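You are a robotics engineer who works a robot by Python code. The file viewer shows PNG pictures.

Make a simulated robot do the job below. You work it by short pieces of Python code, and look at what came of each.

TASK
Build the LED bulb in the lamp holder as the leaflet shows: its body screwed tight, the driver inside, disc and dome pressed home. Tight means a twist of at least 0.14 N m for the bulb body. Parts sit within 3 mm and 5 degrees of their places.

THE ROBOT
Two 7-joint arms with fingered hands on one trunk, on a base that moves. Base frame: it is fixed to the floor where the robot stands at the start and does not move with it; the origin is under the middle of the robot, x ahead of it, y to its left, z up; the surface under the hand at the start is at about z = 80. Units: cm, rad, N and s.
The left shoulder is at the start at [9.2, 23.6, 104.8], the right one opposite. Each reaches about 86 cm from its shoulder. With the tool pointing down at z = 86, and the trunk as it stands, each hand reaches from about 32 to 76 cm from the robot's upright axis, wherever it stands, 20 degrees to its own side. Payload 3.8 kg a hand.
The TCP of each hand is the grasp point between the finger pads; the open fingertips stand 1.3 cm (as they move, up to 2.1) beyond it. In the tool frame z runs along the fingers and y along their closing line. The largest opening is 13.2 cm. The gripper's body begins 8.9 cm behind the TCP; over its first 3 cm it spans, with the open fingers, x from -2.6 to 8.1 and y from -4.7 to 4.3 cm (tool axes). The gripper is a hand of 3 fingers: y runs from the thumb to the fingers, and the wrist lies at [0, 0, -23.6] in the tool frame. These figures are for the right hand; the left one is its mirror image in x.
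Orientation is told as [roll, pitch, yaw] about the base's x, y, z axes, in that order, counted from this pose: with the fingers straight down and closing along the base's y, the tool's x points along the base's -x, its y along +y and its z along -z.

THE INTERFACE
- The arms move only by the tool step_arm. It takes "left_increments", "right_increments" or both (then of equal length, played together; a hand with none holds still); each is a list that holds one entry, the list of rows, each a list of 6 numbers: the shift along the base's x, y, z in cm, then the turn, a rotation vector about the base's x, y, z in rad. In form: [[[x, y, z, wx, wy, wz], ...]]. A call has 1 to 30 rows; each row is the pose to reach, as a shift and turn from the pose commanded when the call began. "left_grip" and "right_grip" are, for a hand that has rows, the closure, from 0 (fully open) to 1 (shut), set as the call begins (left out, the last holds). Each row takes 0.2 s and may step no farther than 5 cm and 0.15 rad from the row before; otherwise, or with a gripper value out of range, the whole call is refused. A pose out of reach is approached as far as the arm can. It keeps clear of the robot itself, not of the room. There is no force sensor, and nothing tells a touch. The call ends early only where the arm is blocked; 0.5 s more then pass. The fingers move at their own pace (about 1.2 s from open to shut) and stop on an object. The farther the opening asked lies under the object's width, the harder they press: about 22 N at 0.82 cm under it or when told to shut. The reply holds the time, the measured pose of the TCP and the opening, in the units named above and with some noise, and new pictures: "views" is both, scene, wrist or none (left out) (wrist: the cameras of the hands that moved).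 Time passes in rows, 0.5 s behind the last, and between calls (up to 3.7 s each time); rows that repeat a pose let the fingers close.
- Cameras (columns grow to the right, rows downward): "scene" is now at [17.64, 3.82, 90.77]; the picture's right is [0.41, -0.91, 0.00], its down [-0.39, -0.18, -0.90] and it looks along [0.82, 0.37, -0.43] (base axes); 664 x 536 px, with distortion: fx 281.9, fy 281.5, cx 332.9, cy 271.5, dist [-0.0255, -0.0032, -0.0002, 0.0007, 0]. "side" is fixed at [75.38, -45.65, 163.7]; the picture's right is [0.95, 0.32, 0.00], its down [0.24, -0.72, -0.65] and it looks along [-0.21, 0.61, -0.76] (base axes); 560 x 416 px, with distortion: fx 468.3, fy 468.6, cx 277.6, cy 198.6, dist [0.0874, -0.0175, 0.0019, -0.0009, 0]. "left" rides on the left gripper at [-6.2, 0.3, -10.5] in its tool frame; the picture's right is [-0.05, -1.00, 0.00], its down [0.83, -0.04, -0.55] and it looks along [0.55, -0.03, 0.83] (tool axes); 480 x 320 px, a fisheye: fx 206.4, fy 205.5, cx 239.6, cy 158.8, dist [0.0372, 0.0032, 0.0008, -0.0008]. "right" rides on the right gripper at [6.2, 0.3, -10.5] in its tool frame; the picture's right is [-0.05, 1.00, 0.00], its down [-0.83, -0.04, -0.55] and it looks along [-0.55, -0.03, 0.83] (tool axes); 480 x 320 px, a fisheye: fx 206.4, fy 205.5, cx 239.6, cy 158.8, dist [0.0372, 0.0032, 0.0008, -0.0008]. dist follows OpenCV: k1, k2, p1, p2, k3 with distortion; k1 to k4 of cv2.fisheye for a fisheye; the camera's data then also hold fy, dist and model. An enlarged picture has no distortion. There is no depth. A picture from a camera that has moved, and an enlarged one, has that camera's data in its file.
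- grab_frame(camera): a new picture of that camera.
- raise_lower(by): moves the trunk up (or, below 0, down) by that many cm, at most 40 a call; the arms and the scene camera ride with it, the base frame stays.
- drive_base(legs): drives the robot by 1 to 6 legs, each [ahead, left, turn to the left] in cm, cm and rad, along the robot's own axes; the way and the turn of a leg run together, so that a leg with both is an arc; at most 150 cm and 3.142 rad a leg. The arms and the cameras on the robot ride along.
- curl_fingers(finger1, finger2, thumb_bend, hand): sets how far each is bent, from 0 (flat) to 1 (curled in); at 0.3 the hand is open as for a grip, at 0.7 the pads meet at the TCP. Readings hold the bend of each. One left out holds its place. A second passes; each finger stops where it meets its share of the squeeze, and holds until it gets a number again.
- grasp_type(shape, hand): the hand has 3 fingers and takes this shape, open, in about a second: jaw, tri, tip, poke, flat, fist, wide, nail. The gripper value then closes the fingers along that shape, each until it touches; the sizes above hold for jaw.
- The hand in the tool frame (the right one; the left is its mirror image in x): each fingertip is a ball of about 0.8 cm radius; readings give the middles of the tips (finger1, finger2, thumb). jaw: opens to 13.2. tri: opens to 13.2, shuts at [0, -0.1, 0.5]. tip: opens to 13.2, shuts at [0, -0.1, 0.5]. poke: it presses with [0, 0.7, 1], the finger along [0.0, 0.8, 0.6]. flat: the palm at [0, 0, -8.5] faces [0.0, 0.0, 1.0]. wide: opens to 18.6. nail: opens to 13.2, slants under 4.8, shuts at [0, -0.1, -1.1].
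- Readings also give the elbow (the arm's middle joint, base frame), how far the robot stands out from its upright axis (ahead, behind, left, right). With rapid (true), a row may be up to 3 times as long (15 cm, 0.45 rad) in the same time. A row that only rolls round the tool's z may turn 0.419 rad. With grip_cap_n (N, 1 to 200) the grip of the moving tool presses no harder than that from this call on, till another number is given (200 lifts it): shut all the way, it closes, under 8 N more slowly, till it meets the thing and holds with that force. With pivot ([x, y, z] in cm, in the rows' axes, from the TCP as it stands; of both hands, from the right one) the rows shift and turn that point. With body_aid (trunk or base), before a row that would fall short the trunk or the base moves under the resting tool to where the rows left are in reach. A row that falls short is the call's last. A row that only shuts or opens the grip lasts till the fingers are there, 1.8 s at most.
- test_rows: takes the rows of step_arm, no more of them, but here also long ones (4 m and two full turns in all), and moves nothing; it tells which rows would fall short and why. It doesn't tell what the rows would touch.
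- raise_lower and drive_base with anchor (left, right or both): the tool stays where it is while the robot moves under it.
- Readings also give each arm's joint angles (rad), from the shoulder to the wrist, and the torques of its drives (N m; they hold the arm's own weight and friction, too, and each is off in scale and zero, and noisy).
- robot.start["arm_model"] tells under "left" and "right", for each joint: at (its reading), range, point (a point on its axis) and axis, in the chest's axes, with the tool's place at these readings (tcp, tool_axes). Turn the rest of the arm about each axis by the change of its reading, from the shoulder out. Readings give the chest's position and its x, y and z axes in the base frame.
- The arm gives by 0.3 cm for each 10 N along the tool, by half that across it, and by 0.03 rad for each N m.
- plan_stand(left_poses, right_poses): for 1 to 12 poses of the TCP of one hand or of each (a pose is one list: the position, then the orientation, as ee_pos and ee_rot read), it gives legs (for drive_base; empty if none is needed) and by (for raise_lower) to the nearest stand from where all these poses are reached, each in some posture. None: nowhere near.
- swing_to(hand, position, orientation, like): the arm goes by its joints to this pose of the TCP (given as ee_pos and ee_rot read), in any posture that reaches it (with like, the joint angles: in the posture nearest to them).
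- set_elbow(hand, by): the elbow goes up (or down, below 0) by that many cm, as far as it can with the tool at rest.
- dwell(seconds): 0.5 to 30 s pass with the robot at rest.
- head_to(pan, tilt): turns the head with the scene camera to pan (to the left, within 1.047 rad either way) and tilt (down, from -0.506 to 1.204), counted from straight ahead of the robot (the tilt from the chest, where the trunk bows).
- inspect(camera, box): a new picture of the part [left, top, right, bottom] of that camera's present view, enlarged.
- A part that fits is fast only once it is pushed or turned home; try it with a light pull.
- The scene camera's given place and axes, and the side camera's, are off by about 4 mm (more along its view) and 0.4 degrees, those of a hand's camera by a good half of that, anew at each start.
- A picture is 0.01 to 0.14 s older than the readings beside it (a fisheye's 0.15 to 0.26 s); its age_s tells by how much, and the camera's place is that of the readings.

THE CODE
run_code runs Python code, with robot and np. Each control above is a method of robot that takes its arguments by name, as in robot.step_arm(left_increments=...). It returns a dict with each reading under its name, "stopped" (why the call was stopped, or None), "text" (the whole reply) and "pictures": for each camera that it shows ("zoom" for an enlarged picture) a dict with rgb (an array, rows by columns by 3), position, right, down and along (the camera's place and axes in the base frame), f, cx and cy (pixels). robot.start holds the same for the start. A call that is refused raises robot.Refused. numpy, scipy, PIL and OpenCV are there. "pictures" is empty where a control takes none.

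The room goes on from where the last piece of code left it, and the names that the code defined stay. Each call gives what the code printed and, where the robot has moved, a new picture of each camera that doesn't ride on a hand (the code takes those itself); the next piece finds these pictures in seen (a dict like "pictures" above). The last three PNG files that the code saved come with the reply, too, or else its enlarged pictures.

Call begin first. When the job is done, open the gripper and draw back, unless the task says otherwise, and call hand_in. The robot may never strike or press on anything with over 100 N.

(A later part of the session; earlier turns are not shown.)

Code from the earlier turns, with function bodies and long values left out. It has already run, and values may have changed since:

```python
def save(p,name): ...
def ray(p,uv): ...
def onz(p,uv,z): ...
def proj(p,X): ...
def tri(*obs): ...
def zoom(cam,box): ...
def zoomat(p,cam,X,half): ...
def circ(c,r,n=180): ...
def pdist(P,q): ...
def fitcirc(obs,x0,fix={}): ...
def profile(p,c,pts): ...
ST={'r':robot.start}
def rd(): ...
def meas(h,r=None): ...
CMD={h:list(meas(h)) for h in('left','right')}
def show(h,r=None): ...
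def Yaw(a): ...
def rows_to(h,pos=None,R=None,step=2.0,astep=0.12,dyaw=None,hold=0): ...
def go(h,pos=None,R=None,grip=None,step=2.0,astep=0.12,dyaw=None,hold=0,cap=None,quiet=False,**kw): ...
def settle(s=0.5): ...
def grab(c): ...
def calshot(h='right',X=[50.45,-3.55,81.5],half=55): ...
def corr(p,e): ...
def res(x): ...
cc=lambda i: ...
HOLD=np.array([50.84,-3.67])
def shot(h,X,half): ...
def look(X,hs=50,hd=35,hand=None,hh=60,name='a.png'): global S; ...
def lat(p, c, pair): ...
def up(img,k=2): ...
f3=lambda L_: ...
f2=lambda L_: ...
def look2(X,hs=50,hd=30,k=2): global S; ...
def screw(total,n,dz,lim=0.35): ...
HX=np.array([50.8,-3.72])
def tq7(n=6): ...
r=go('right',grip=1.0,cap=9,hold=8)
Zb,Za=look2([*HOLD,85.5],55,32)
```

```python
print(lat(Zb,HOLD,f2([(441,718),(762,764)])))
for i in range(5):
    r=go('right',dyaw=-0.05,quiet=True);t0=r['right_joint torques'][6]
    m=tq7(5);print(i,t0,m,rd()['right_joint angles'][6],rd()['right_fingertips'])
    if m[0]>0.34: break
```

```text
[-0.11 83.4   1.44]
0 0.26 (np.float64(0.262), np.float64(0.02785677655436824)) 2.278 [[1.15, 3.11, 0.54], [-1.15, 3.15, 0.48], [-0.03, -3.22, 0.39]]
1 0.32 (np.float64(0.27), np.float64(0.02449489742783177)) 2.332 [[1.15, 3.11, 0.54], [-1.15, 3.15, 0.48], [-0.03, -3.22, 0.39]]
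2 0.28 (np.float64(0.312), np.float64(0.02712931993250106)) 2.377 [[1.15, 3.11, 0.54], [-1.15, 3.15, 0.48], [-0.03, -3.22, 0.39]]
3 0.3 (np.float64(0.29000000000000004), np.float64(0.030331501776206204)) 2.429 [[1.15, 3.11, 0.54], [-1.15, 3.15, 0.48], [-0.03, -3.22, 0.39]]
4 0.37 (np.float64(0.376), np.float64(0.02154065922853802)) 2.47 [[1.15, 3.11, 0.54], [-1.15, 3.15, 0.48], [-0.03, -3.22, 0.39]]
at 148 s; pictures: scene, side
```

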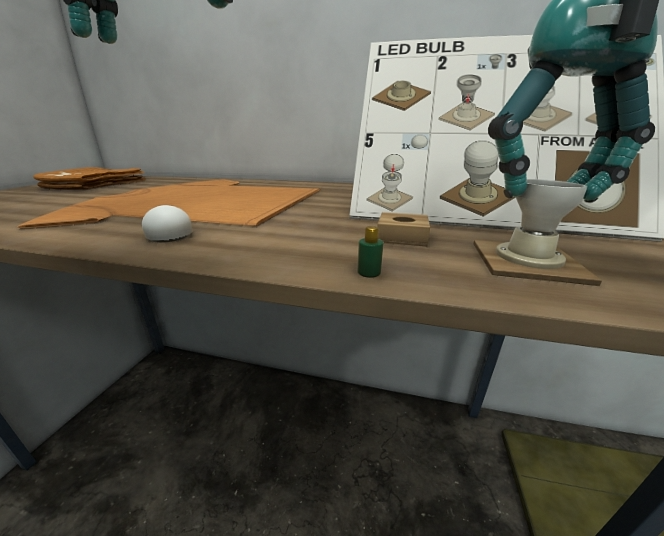

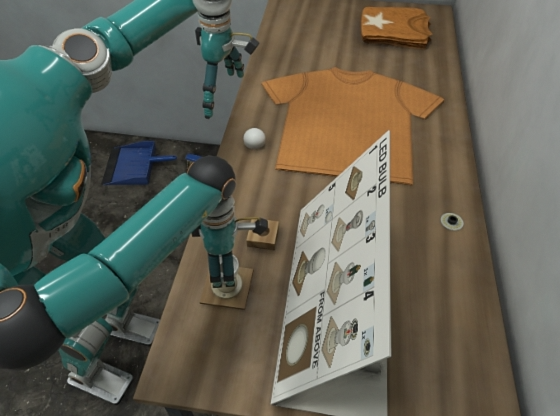

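```python
go('right',grip=0.4,hold=6);print('idle',tq7(6))
go('right',[50.76,-3.72,96],quiet=True)
B=[]
B.append(shot('right',[*HOLD,87.3],40));show('right')
go('right',dyaw=1.35,astep=0.3,quiet=True);B.append(shot('right',[*HOLD,87.3],40))
go('right',R=Yaw(0),astep=0.3);B.append(shot('right',[*HOLD,87.3],40))
save(np.hstack([b['rgb'] for b in B]),'a.png')
S=grab('scene');Zb=zoomat(S,'scene',[*HOLD,85],50);save(up(Zb['rgb']),'b.png')
Zd=zoomat(S,'scene',[41.3,10.7,82.3],40);save(up(Zd['rgb']),'c.png')
```

```text
right t 150.8 pos [50.77 -3.67 88.05] rot [-0.002, -0.001, -2.751] w 7.71 q [ 2.14  0.83 -1.38  1.66  1.75 -1.55  2.48] tq [15.98  5.38  6.    0.41 -0.11  0.23  0.04] stop None
idle (np.float64(0.03166666666666667), np.float64(0.024094720491334935))
right t 155.7 pos [50.89 -3.74 96.23] rot [-0.002, -0.001, -2.751] w 7.71 q [ 2.25  0.83 -1.31  1.58  1.85 -1.68  2.44] tq [16.15  4.2   5.47 -0.19 -0.15  0.19  0.05] stop None
right t 159.0 pos [50.78 -3.72 96.17] rot [0.0, 0.001, 0.002] w 7.72 q [ 2.15  0.81 -1.15  1.59  1.76 -1.78 -0.28] tq [15.5   4.52  5.66  0.54 -0.13  0.1   0.11] stop None
at 159 s; pictures: scene, side, a.png, b.png, c.png
```

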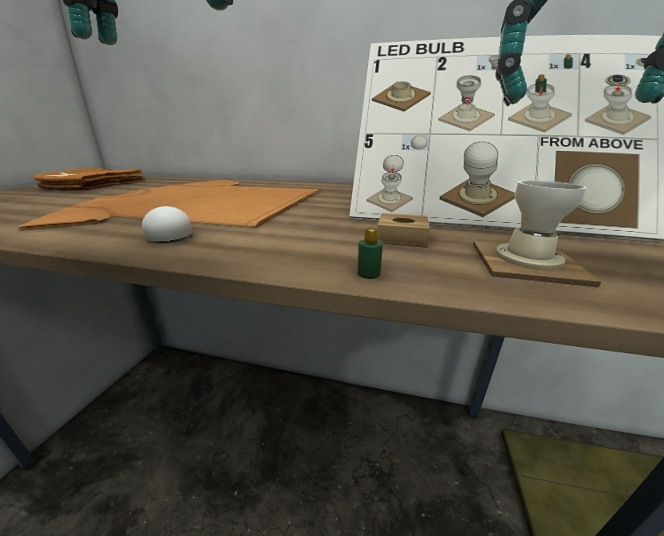

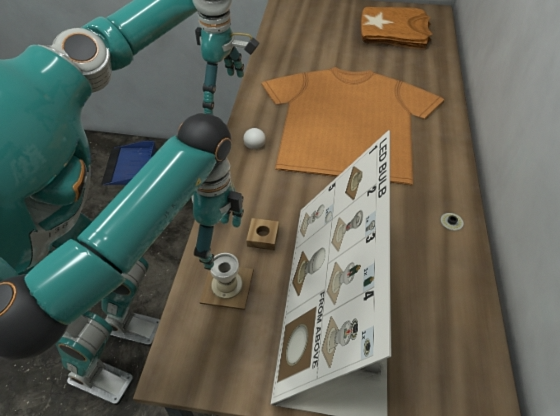

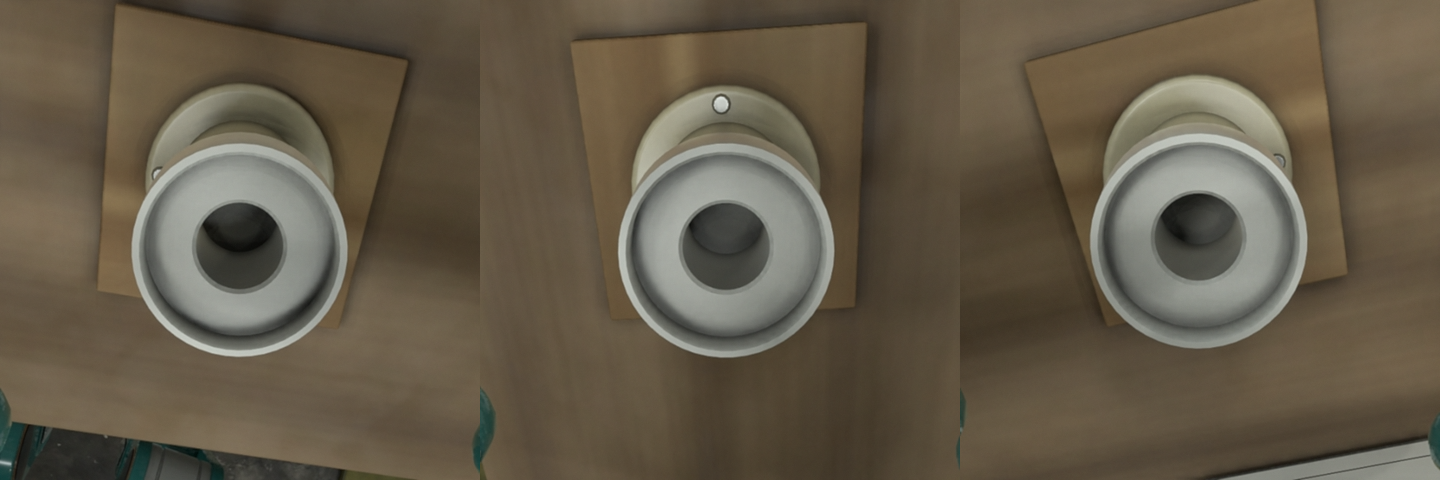

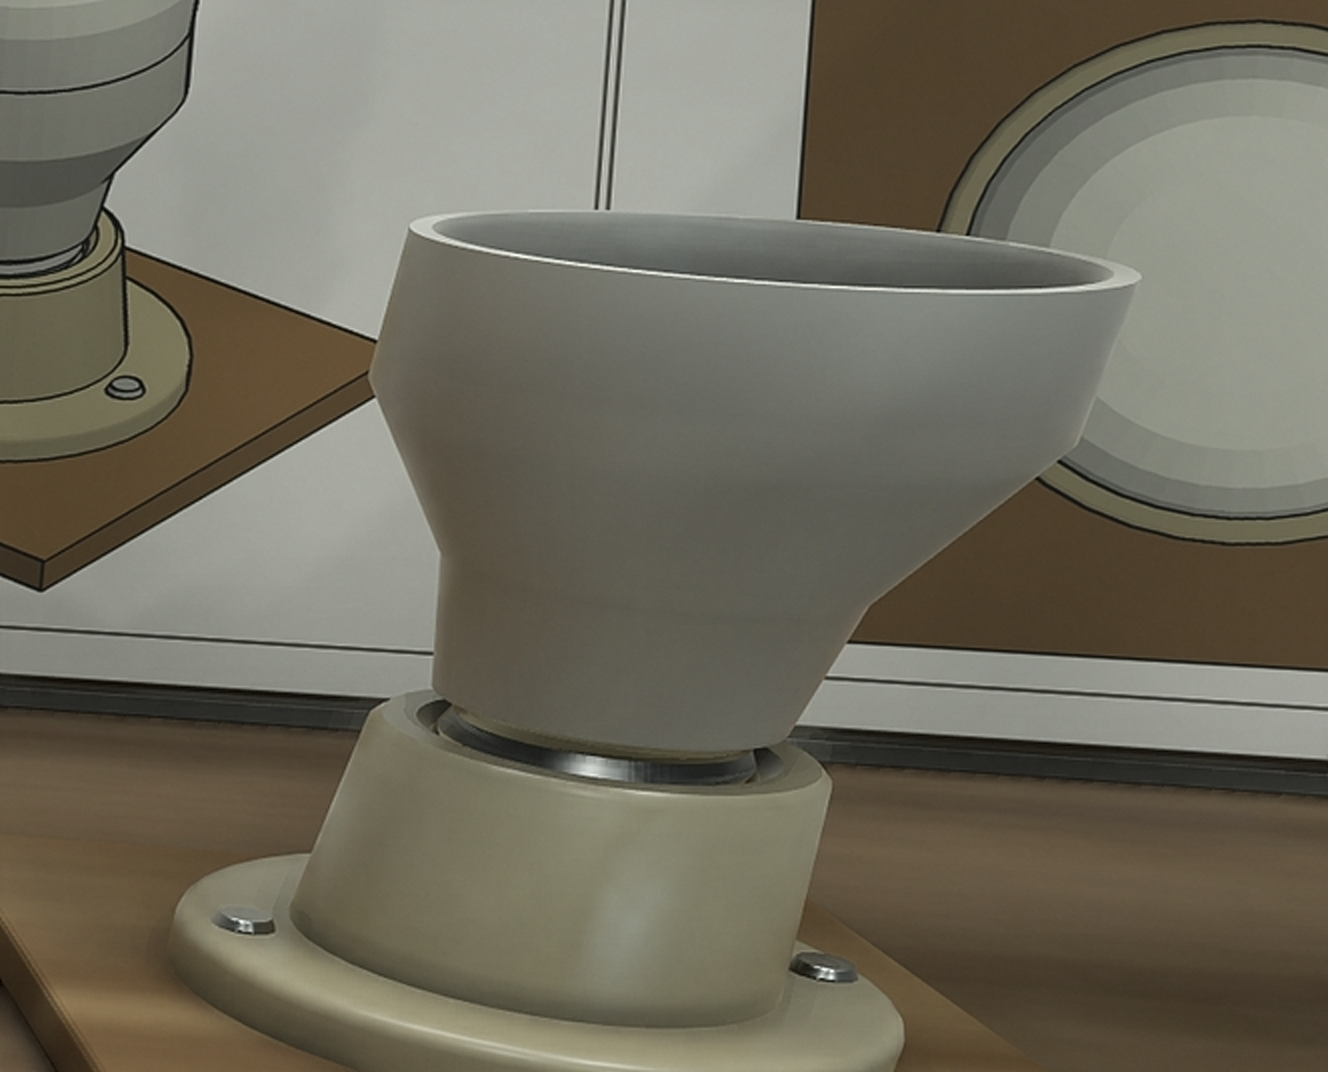

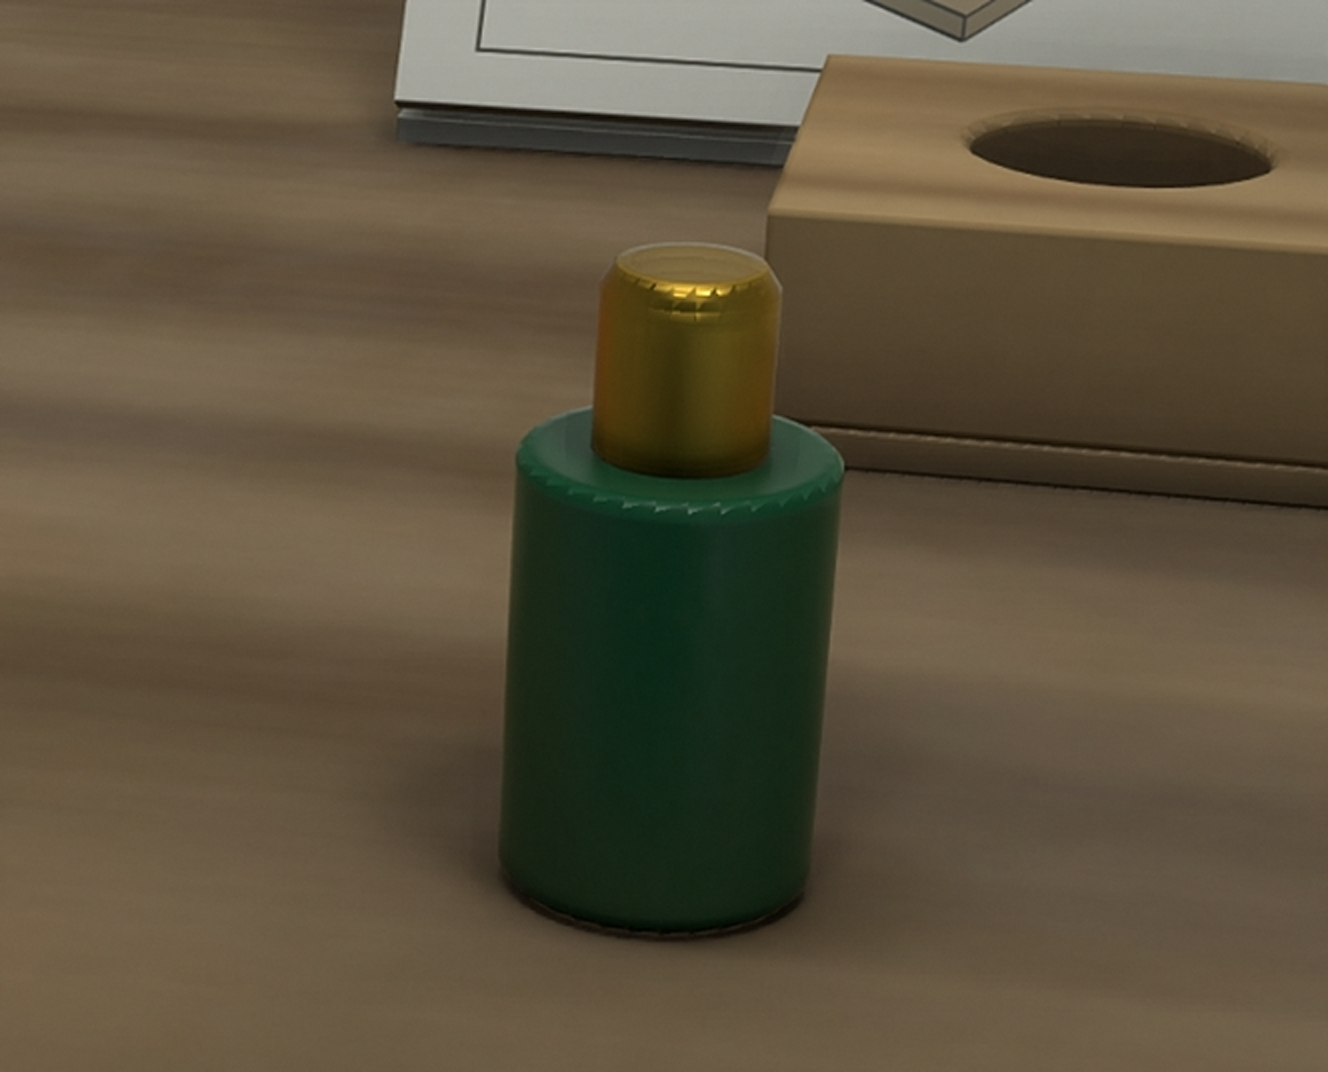

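```python
o=[[(132,247),(348,247),(239,143),(239,357)],[(138,249),(354,249),(246,143),(246,358)],[(130,240),(347,240),(238,133),(238,349)]]
print(fitcirc(list(zip(B,o)),[*HOLD,88,2.7]));print(fitcirc(list(zip(B,o)),[*HOLD,88,2.7],fix={3:2.68}))
o2=[[(193,246),(287,246),(239,199),(239,294)],[(199,246),(293,246),(246,199),(246,294)],[(191,236),(286,236),(238,190),(238,285)]]
print(fitcirc(list(zip(B,o2)),[*HOLD,87,1.2]))
print('rim',lat(Zb,HOLD,f2([(410,224),(1141,276)])),lat(Zb,HOLD,f2([(371,375),(1078,442)])),lat(Zb,HOLD,f2([(435,690),(786,738)])))
DRV=np.array([41.5,10.7])
for q in ([(616,260),(770,268)],[(591,442),(772,450)],[(517,458),(844,468)],[(499,868),(806,885)]): print(lat(Zd,DRV,f2(q)))
go('right',[50.76,-3.72,96],quiet=True)
go('right',[41.5,10.7,94],quiet=True)
for sh in ('tri','tip'):
    r=robot.grasp_type(shape=sh,hand='right');ST['r']=r;print(sh,r['right_fingertips'],r['right_gripper_width'])
    for g in (0.7,0.85,0.92,1.0):
        r=go('right',grip=g,hold=4,quiet=True);print(g,r['right_gripper_width'],r['right_fingertips'])
        if g==0.85:
            P=grab('right');p,R=meas('right');globals()['im_'+sh]=zoomat(P,'right',p,70)['rgb']
save(np.hstack([im_tri,im_tip]),'a.png')
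```

```text
(array([50.79, -3.73, 88.35,  2.66]), array([ 0.09, -0.12, -0.02,  0.01, -0.07,  0.08,  0.  ,  0.03,  0.08, -0.1 ,  0.03, -0.02]))
(array([50.8 , -3.75, 88.31,  2.68]), array([ 0.08, -0.15, -0.06,  0.01, -0.09,  0.07, -0.03,  0.02,  0.05, -0.11, -0.01, -0.02]))
(array([50.79, -3.73, 87.52,  1.21]), array([ 0.08, -0.11, -0.01,  0.03, -0.09,  0.07,  0.01,  0.02,  0.09, -0.1 ,  0.03, -0.02]))
rim [-0.1  87.79  2.72] [-0.11 86.37  2.71] [-0.11 83.4   1.43]
[-0.01 84.18  0.51]
[-0.   82.89  0.62]
[ 0.   82.77  1.11]
[ 0.02 79.61  1.1 ]
tri [[1.3, 7.24, 0.5], [-1.21, 7.19, 0.59], [-0.03, -7.36, 0.53]] 12.95
0.7 3.92 [[1.17, 2.75, 0.58], [-1.22, 2.7, 0.66], [0.02, -2.93, 0.4]]
0.85 2.02 [[1.11, 1.82, 0.51], [-1.09, 1.83, 0.49], [0.05, -1.96, 0.45]]
0.92 1.18 [[1.22, 1.39, 0.56], [-1.19, 1.29, 0.49], [0.11, -1.5, 0.38]]
1.0 0.0 [[1.11, 0.33, 0.43], [-1.2, 0.25, 0.36], [0.01, -0.45, 0.3]]
tip [[1.16, 6.65, 0.81], [-1.21, 6.72, 0.79], [-0.04, -6.97, 0.7]] 13.08
0.7 4.05 [[1.26, 2.86, 0.47], [-1.18, 2.83, 0.47], [-0.02, -2.87, 0.42]]
0.85 1.87 [[1.16, 1.8, 0.6], [-1.22, 1.81, 0.51], [0.01, -1.89, 0.41]]
0.92 1.01 [[1.23, 1.37, 0.44], [-1.16, 1.3, 0.54], [0.04, -1.37, 0.38]]
1.0 0.01 [[1.18, 0.28, 0.42], [-1.2, 0.22, 0.31], [-0.03, -0.36, 0.2]]
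at 180 s; pictures: scene, side, a.png
```

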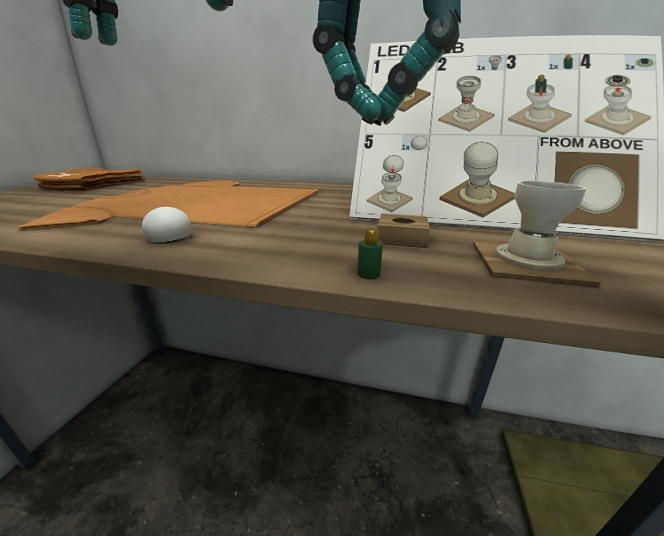

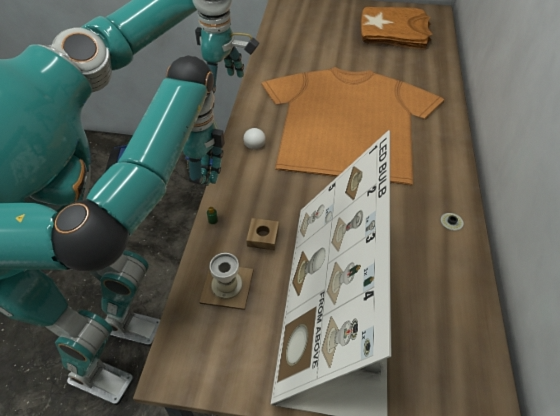

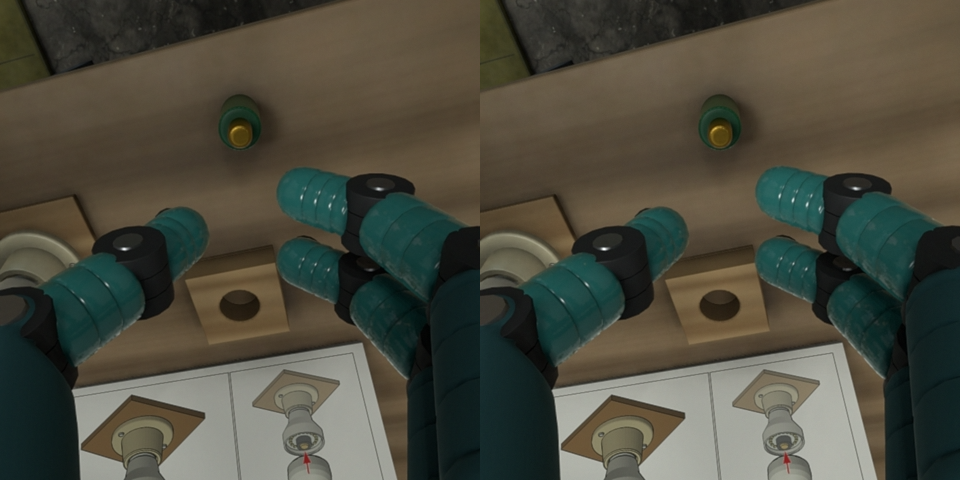

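```python
BODY=np.array([50.79,-3.73])
ST['r']=robot.grasp_type(shape='jaw',hand='right')
go('right',[41.5,10.7,90],grip=0.6,hold=3,quiet=True)
B=[shot('right',[41.5,10.7,83],25)];show('right')
go('right',dyaw=1.3,astep=0.3,quiet=True);B.append(shot('right',[41.5,10.7,83],25))
go('right',dyaw=1.2,astep=0.3,quiet=True);B.append(shot('right',[41.5,10.7,83],25))
go('right',R=Yaw(0),astep=0.3)
save(np.hstack([b['rgb'] for b in B]),'a.png')
```

```text
right t 182.6 pos [41.46 10.67 90.12] rot [0.0, 0.002, 0.0] w 5.0 q [ 2.18  0.43 -1.23  1.6   1.7  -1.66  0.09] tq [15.67  5.35  5.92  0.47 -0.05  0.19  0.07] stop None
right t 188.7 pos [41.51 10.69 90.08] rot [-0.003, -0.005, -0.002] w 5.26 q [ 2.2   0.43 -1.24  1.6   1.71 -1.65  0.08] tq [15.11  5.23  5.49  0.44 -0.13  0.18  0.05] stop None
at 189 s; pictures: scene, side, a.png
```

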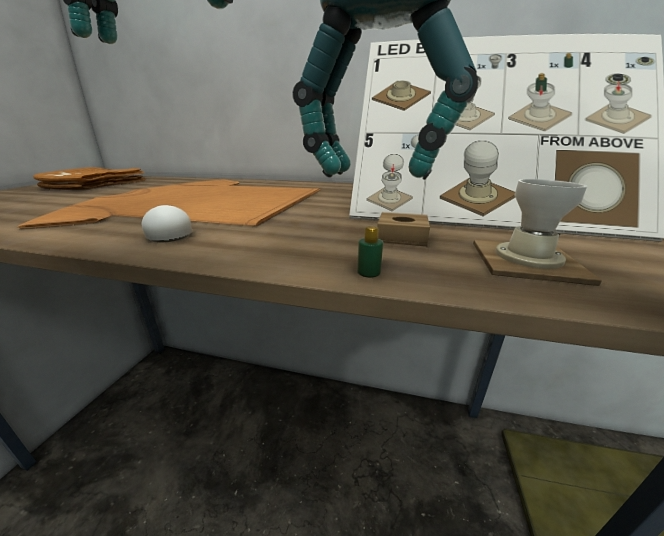

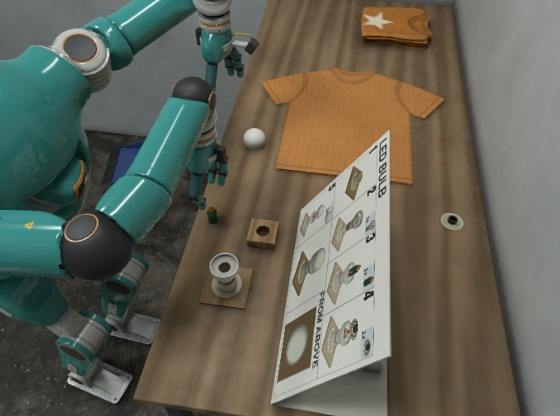

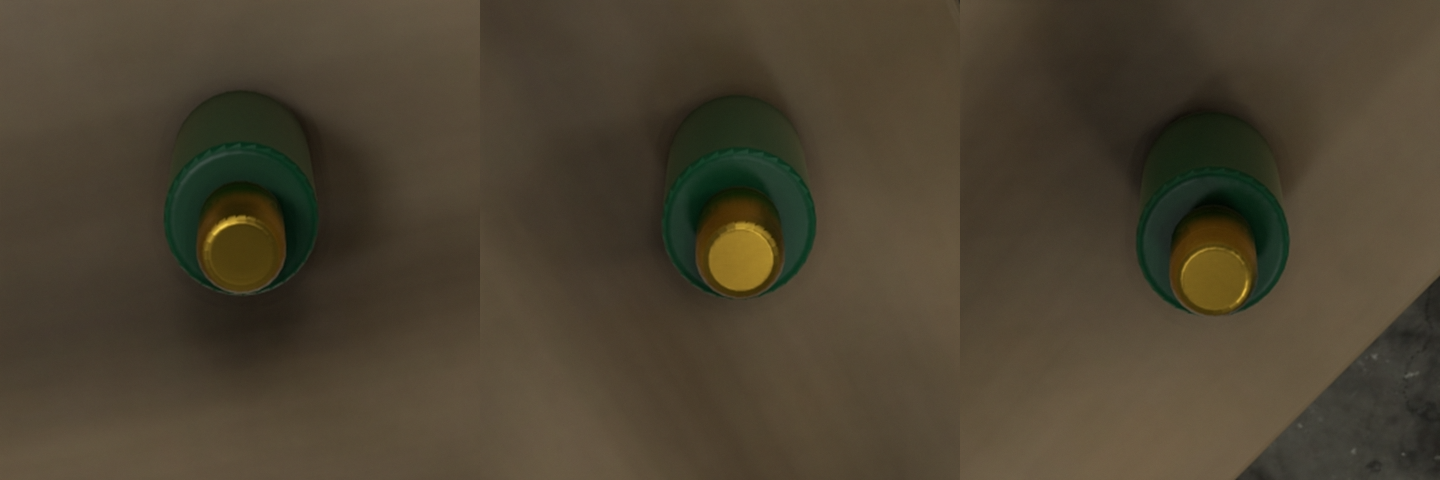

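```python
print(tri(*zip(B,[(241.5,255),(261,259),(255,281)])))
o=[[(164,219),(319,219),(241,141),(241,296)],[(182,223),(337,223),(259,146),(259,299)],[(176,242),(330,242),(253,166),(253,317)]]
c,rs=fitcirc(list(zip(B,o)),[41.5,10.7,83.2,1.1]);print(c,rs)
DRV=c[:2]
go('right',[DRV[0],DRV[1]-0.08,86],grip=0.7,hold=2,quiet=True)
go('right',[DRV[0],DRV[1]-0.08,83.2],step=0.7,hold=1)
L=look([*DRV,83],hs=45,hand='right',hh=50)
```

```text
(array([41.33, 10.64, 84.8 ]), array([0.04, 0.02, 0.04]))
[41.33 10.65 83.42  1.09] [ 0.03 -0.05  0.01  0.01 -0.03  0.03 -0.    0.01  0.03 -0.05  0.01 -0.  ]
right t 191.0 pos [41.37 10.55 83.33] rot [-0.003, -0.005, -0.003] w 3.91 q [ 2.09  0.41 -1.31  1.64  1.59 -1.57  0.1 ] tq [16.17  4.21  5.78  0.83 -0.12  0.26  0.1 ] stop None
at 191 s; pictures: scene, side, a.png
```

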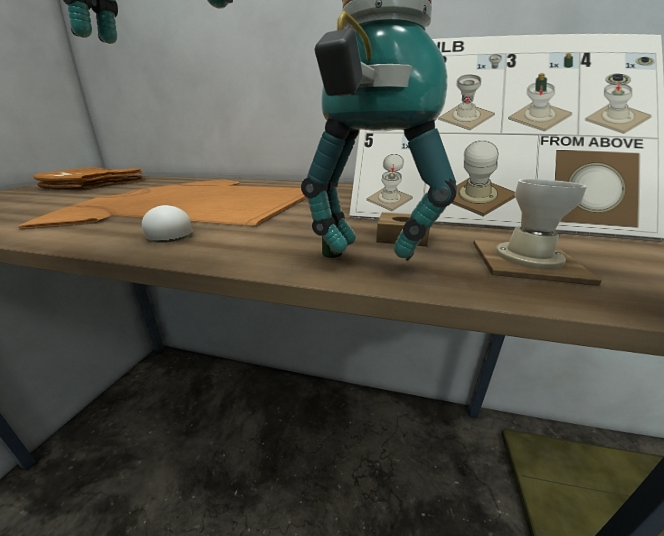

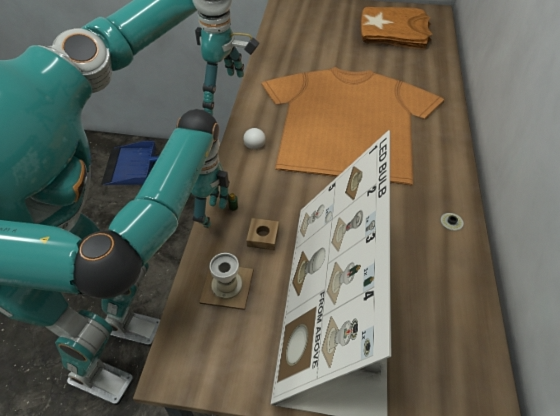

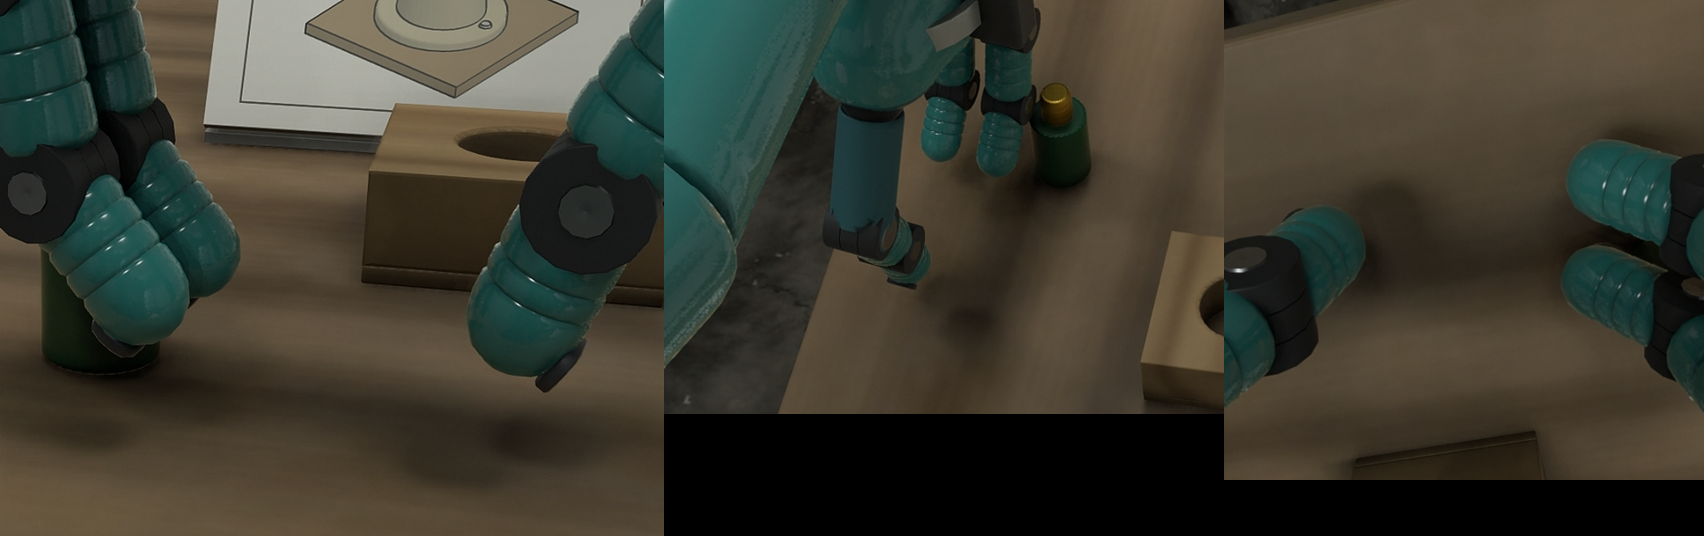

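```python
print(onz(L[1],(392,90),84.8))
go('right',[DRV[0],DRV[1]-0.08,91],step=1)
S=grab('scene');X=onz(L[1],(392,90),84.8)
L=look([X[0],X[1],83],hs=45,hand='right',hh=50)
```

```text
[43.81 15.86 84.8 ]
right t 193.0 pos [41.21 10.59 91.  ] rot [-0.003, -0.005, -0.003] w 3.91 q [ 2.21  0.44 -1.22  1.61  1.72 -1.67  0.09] tq [15.8   5.61  6.21  0.26 -0.07  0.11  0.06] stop None
at 193 s; pictures: scene, side, a.png
```

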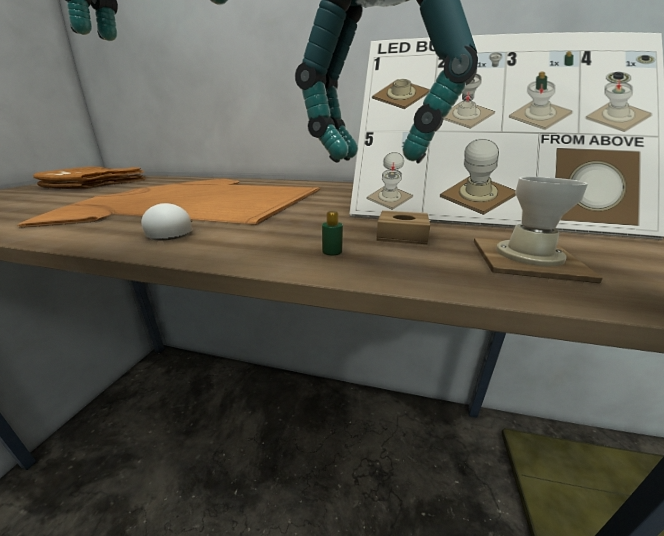

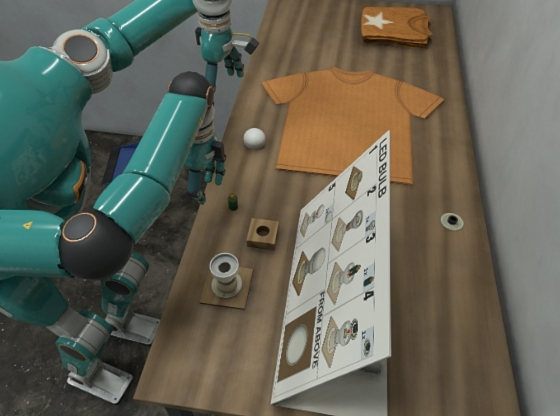

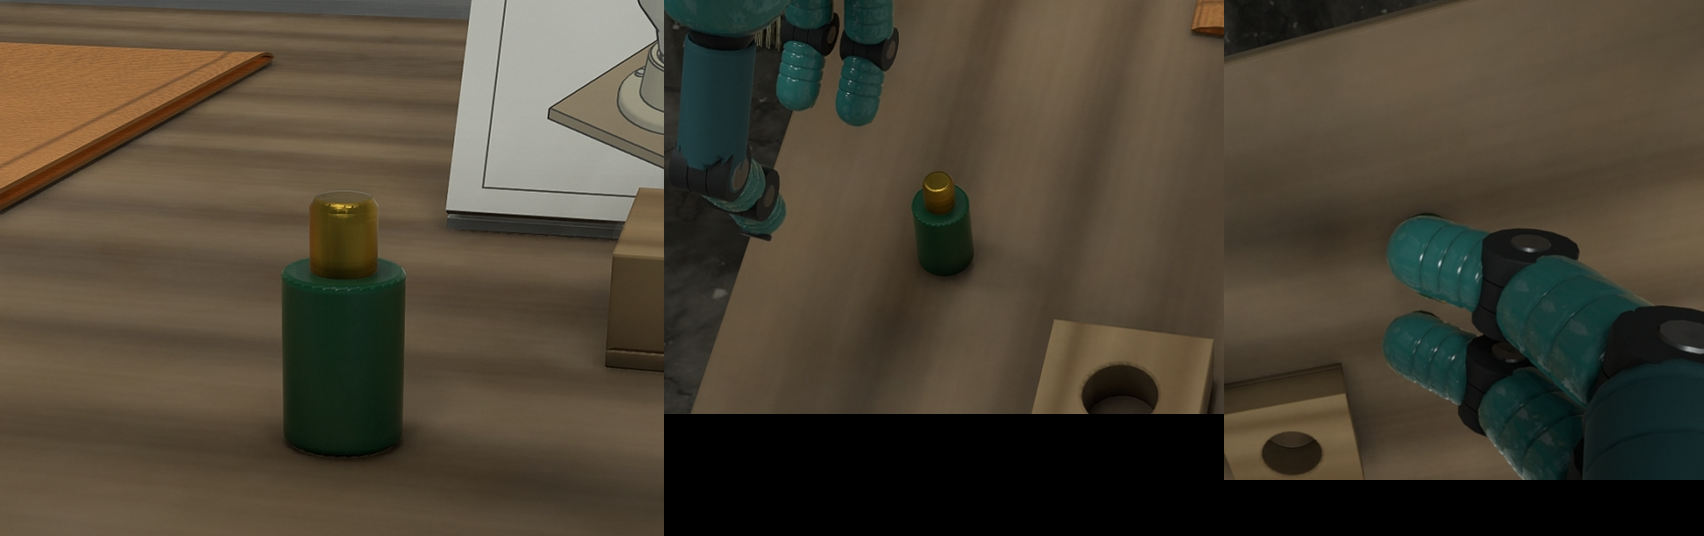

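```python
settle();CMD['left']=list(meas('left'));show('left')
go('left',CMD['left'][0]+[0,12,0])
go('right',[44.1,15.8,90],grip=0.6,hold=3,quiet=True)
B=[shot('right',[44.1,15.8,83],25)];show('right')
go('right',dyaw=1.5,astep=0.3,quiet=True);B.append(shot('right',[44.1,15.8,83],25))
go('right',R=Yaw(0),astep=0.3)
save(np.hstack([b['rgb'] for b in B]),'a.png')
```

```text
left t 193.5 pos [ 37.86  29.14 101.42] rot [0.002, -0.001, -0.001] w 13.17 q [ 1.68  1.6  -0.48  2.13 -1.08  1.99 -0.46] tq [ 7.7   5.53  5.12 -1.56  0.04  0.08  0.  ] stop None
left t 195.1 pos [ 37.84  41.21 101.4 ] rot [0.0, -0.001, -0.003] w 13.17 q [ 1.49  2.04 -0.6   1.97 -1.07  1.78 -1.04] tq [ 3.88  6.84  5.69 -1.77 -0.04  0.03  0.06] stop None
right t 197.0 pos [44.11 15.91 89.92] rot [-0.003, -0.005, -0.003] w 5.14 q [ 2.24  0.27 -1.26  1.31  1.69 -1.65 -0.04] tq [15.57  5.8   5.28  0.68 -0.05  0.21  0.04] stop None
right t 200.5 pos [43.98 15.74 89.94] rot [-0.005, 0.002, -0.003] w 5.14 q [ 2.25  0.27 -1.28  1.3   1.71 -1.64 -0.05] tq [16.68  6.67  5.51  1.09 -0.12  0.12  0.01] stop None
at 201 s; pictures: scene, side, a.png
```

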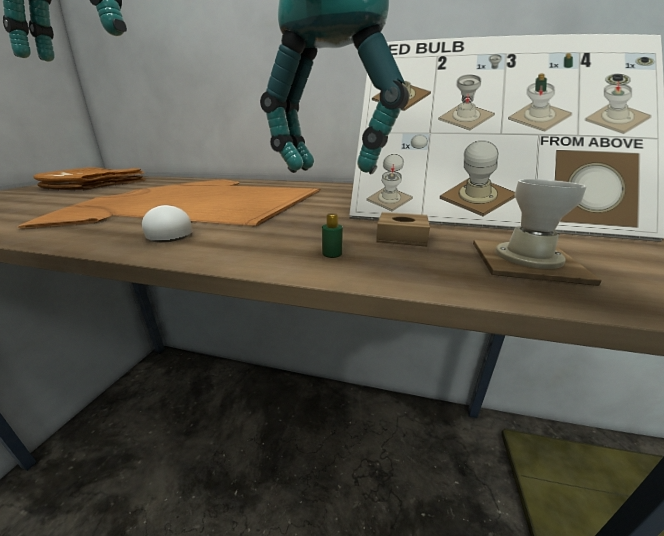

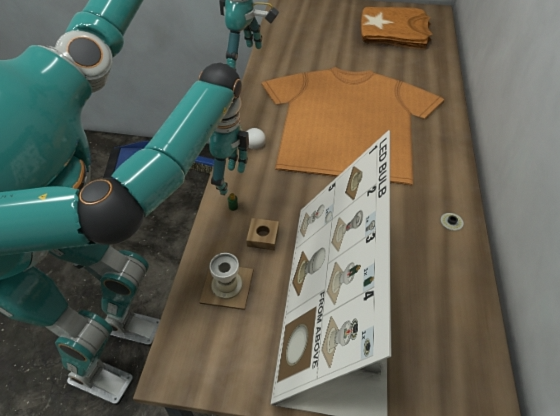

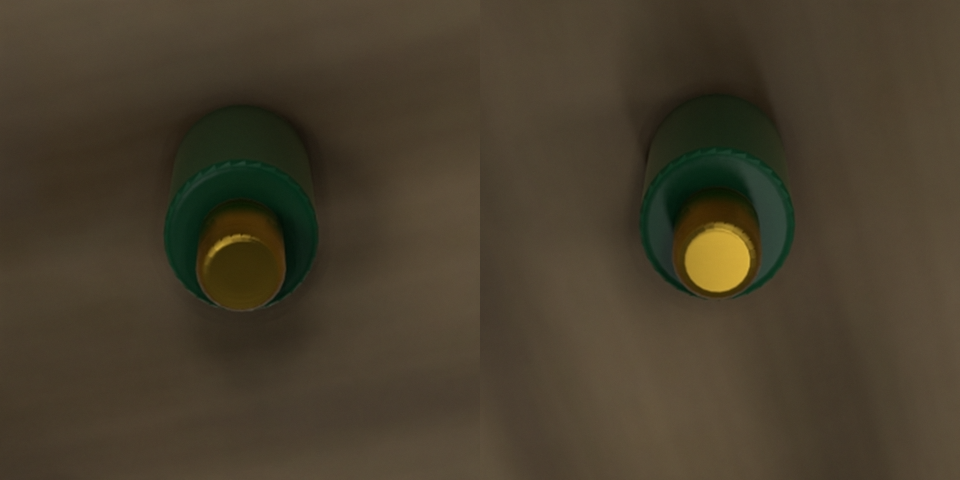

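```python
X,rs=tri(*zip(B,[(241,274),(237.5,260)]));print(X,rs,onz(B[0],(241,274),84.8),onz(B[1],(237.5,260),84.8))
DRV=(onz(B[0],(241,274),84.8)[:2]+onz(B[1],(237.5,260),84.8)[:2])/2
go('right',[DRV[0],DRV[1]-0.08,86.8],step=0.8,hold=1)
L=look([*DRV,83],hs=45,hand='right',hh=50)
```

```text
[44.21 15.7  84.63] [0.01 0.01] [44.16 15.71 84.8 ] [44.19 15.63 84.8 ]
right t 202.1 pos [44.27 15.56 86.82] rot [-0.003, 0.0, -0.001] w 5.14 q [ 2.2   0.27 -1.31  1.33  1.67 -1.6  -0.04] tq [16.46  6.28  5.79  0.37 -0.01  0.11  0.02] stop None
at 202 s; pictures: scene, side, a.png
```

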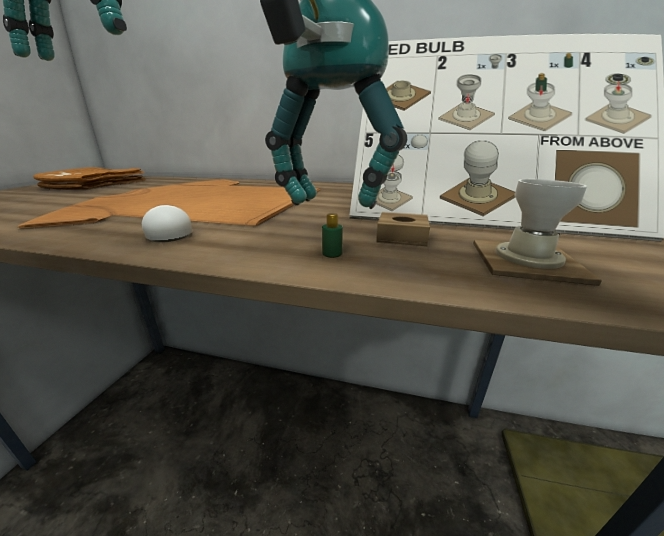

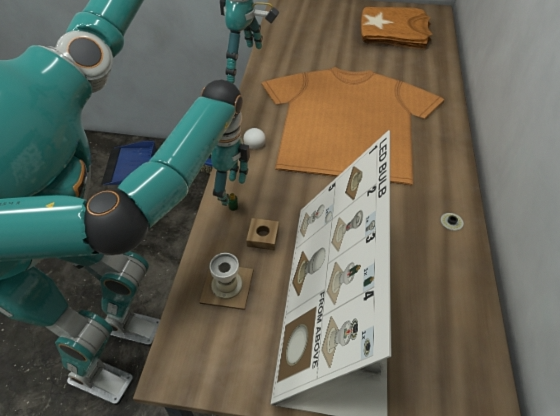

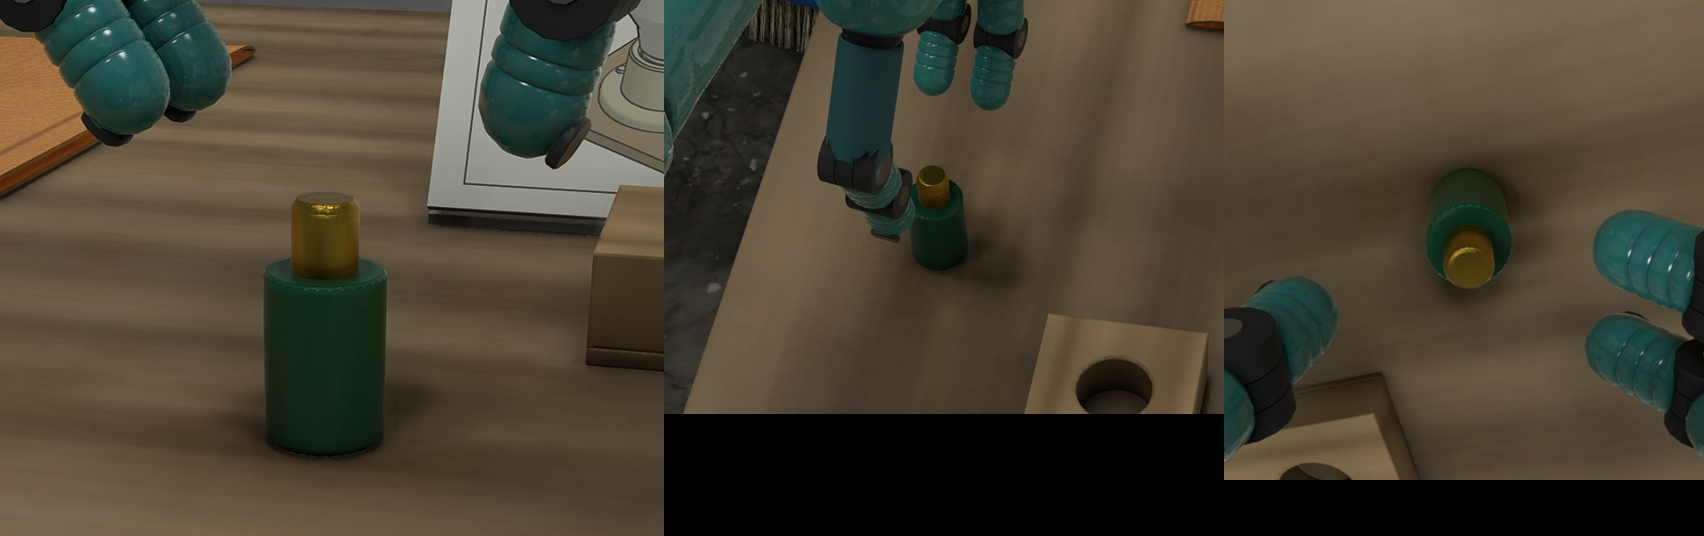

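```python
go('right',[DRV[0],DRV[1]-0.15,83.2],step=0.7,hold=1)
go('right',grip=0.78,hold=3)
L=look([*DRV,83],hs=45,hand='right',hh=50)
```

```text
right t 203.6 pos [44.12 15.49 83.1 ] rot [-0.005, 0.002, 0.0] w 5.14 q [ 2.14  0.26 -1.34  1.34  1.62 -1.55 -0.03] tq [16.4   5.94  5.75  0.91 -0.13  0.27  0.08] stop None
right t 205.4 pos [44.14 15.49 83.14] rot [-0.003, 0.002, -0.002] w 2.96 q [ 2.14  0.26 -1.34  1.34  1.62 -1.55 -0.03] tq [16.03  5.13  5.65  0.76 -0.09  0.19  0.08] stop None
at 205 s; pictures: scene, side, a.png
```

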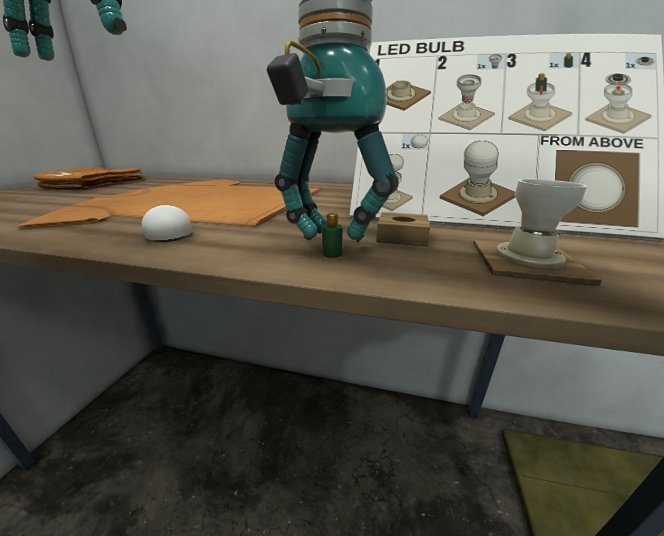

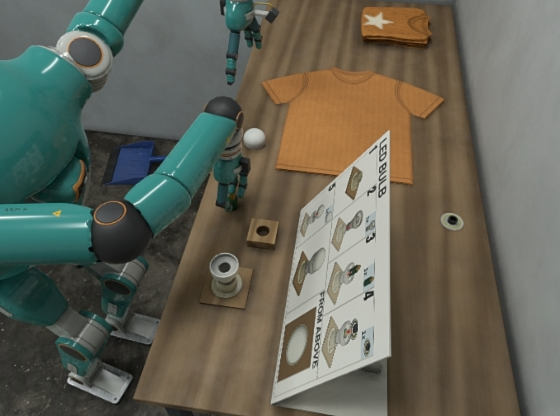

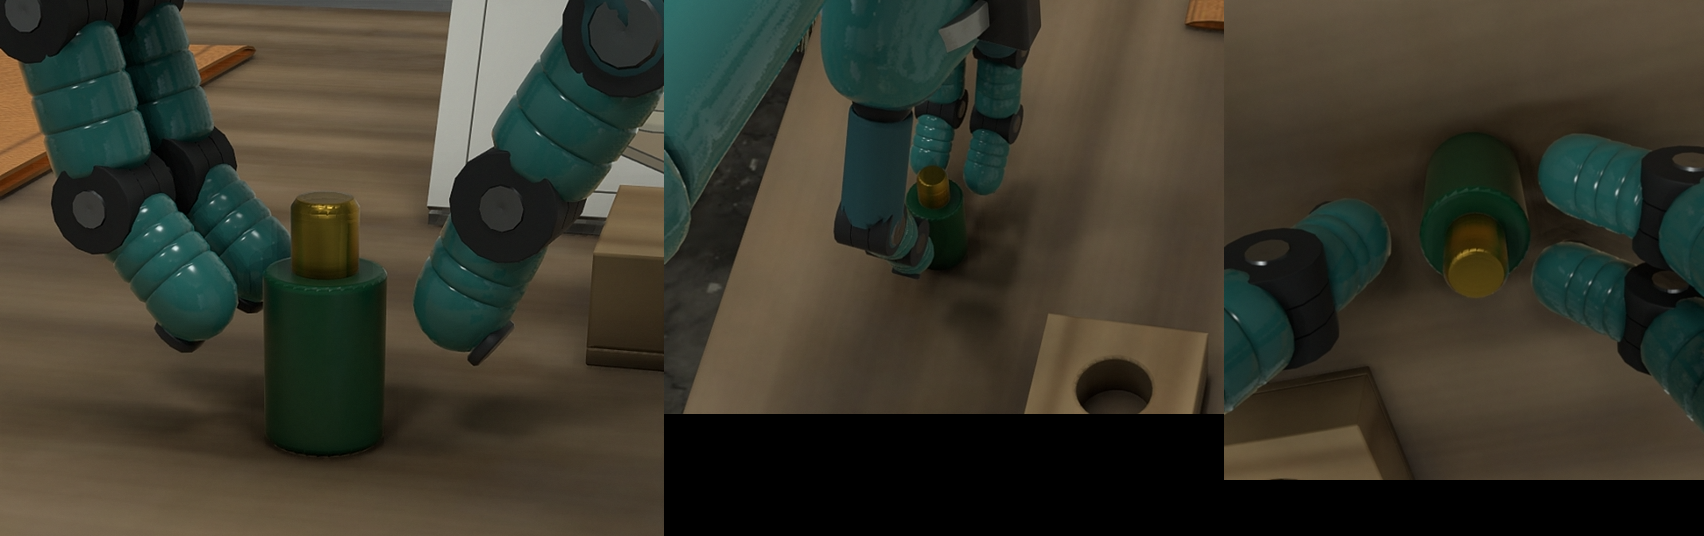

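```python
go('right',[DRV[0],DRV[1]-0.15,83.1],hold=0,quiet=True)
r=go('right',grip=1.0,cap=6,hold=9);print(r['right_fingertips'])
r=go('right',[DRV[0],DRV[1]-0.15,84.1],step=0.4,hold=1);print(r['right_fingertips'])
L=look([*DRV,83.5],hs=45,hand='right',hh=50)
```

```text
right t 208.9 pos [44.27 15.48 83.18] rot [-0.003, 0.002, -0.002] w 1.49 q [ 2.14  0.26 -1.34  1.34  1.61 -1.55 -0.03] tq [16.22  5.08  5.38  1.05 -0.07  0.19  0.03] stop None
[[1.18, 1.47, 0.51], [-1.21, 1.47, 0.5], [-0.01, -1.71, 0.45]]
right t 209.8 pos [44.15 15.46 84.11] rot [-0.003, 0.002, -0.002] w 1.49 q [ 2.15  0.26 -1.32  1.34  1.62 -1.57 -0.03] tq [16.45  4.87  5.56  0.76 -0.05  0.19  0.05] stop None
[[1.18, 1.47, 0.51], [-1.21, 1.47, 0.5], [-0.01, -1.71, 0.45]]
at 210 s; pictures: scene, side, a.png
```

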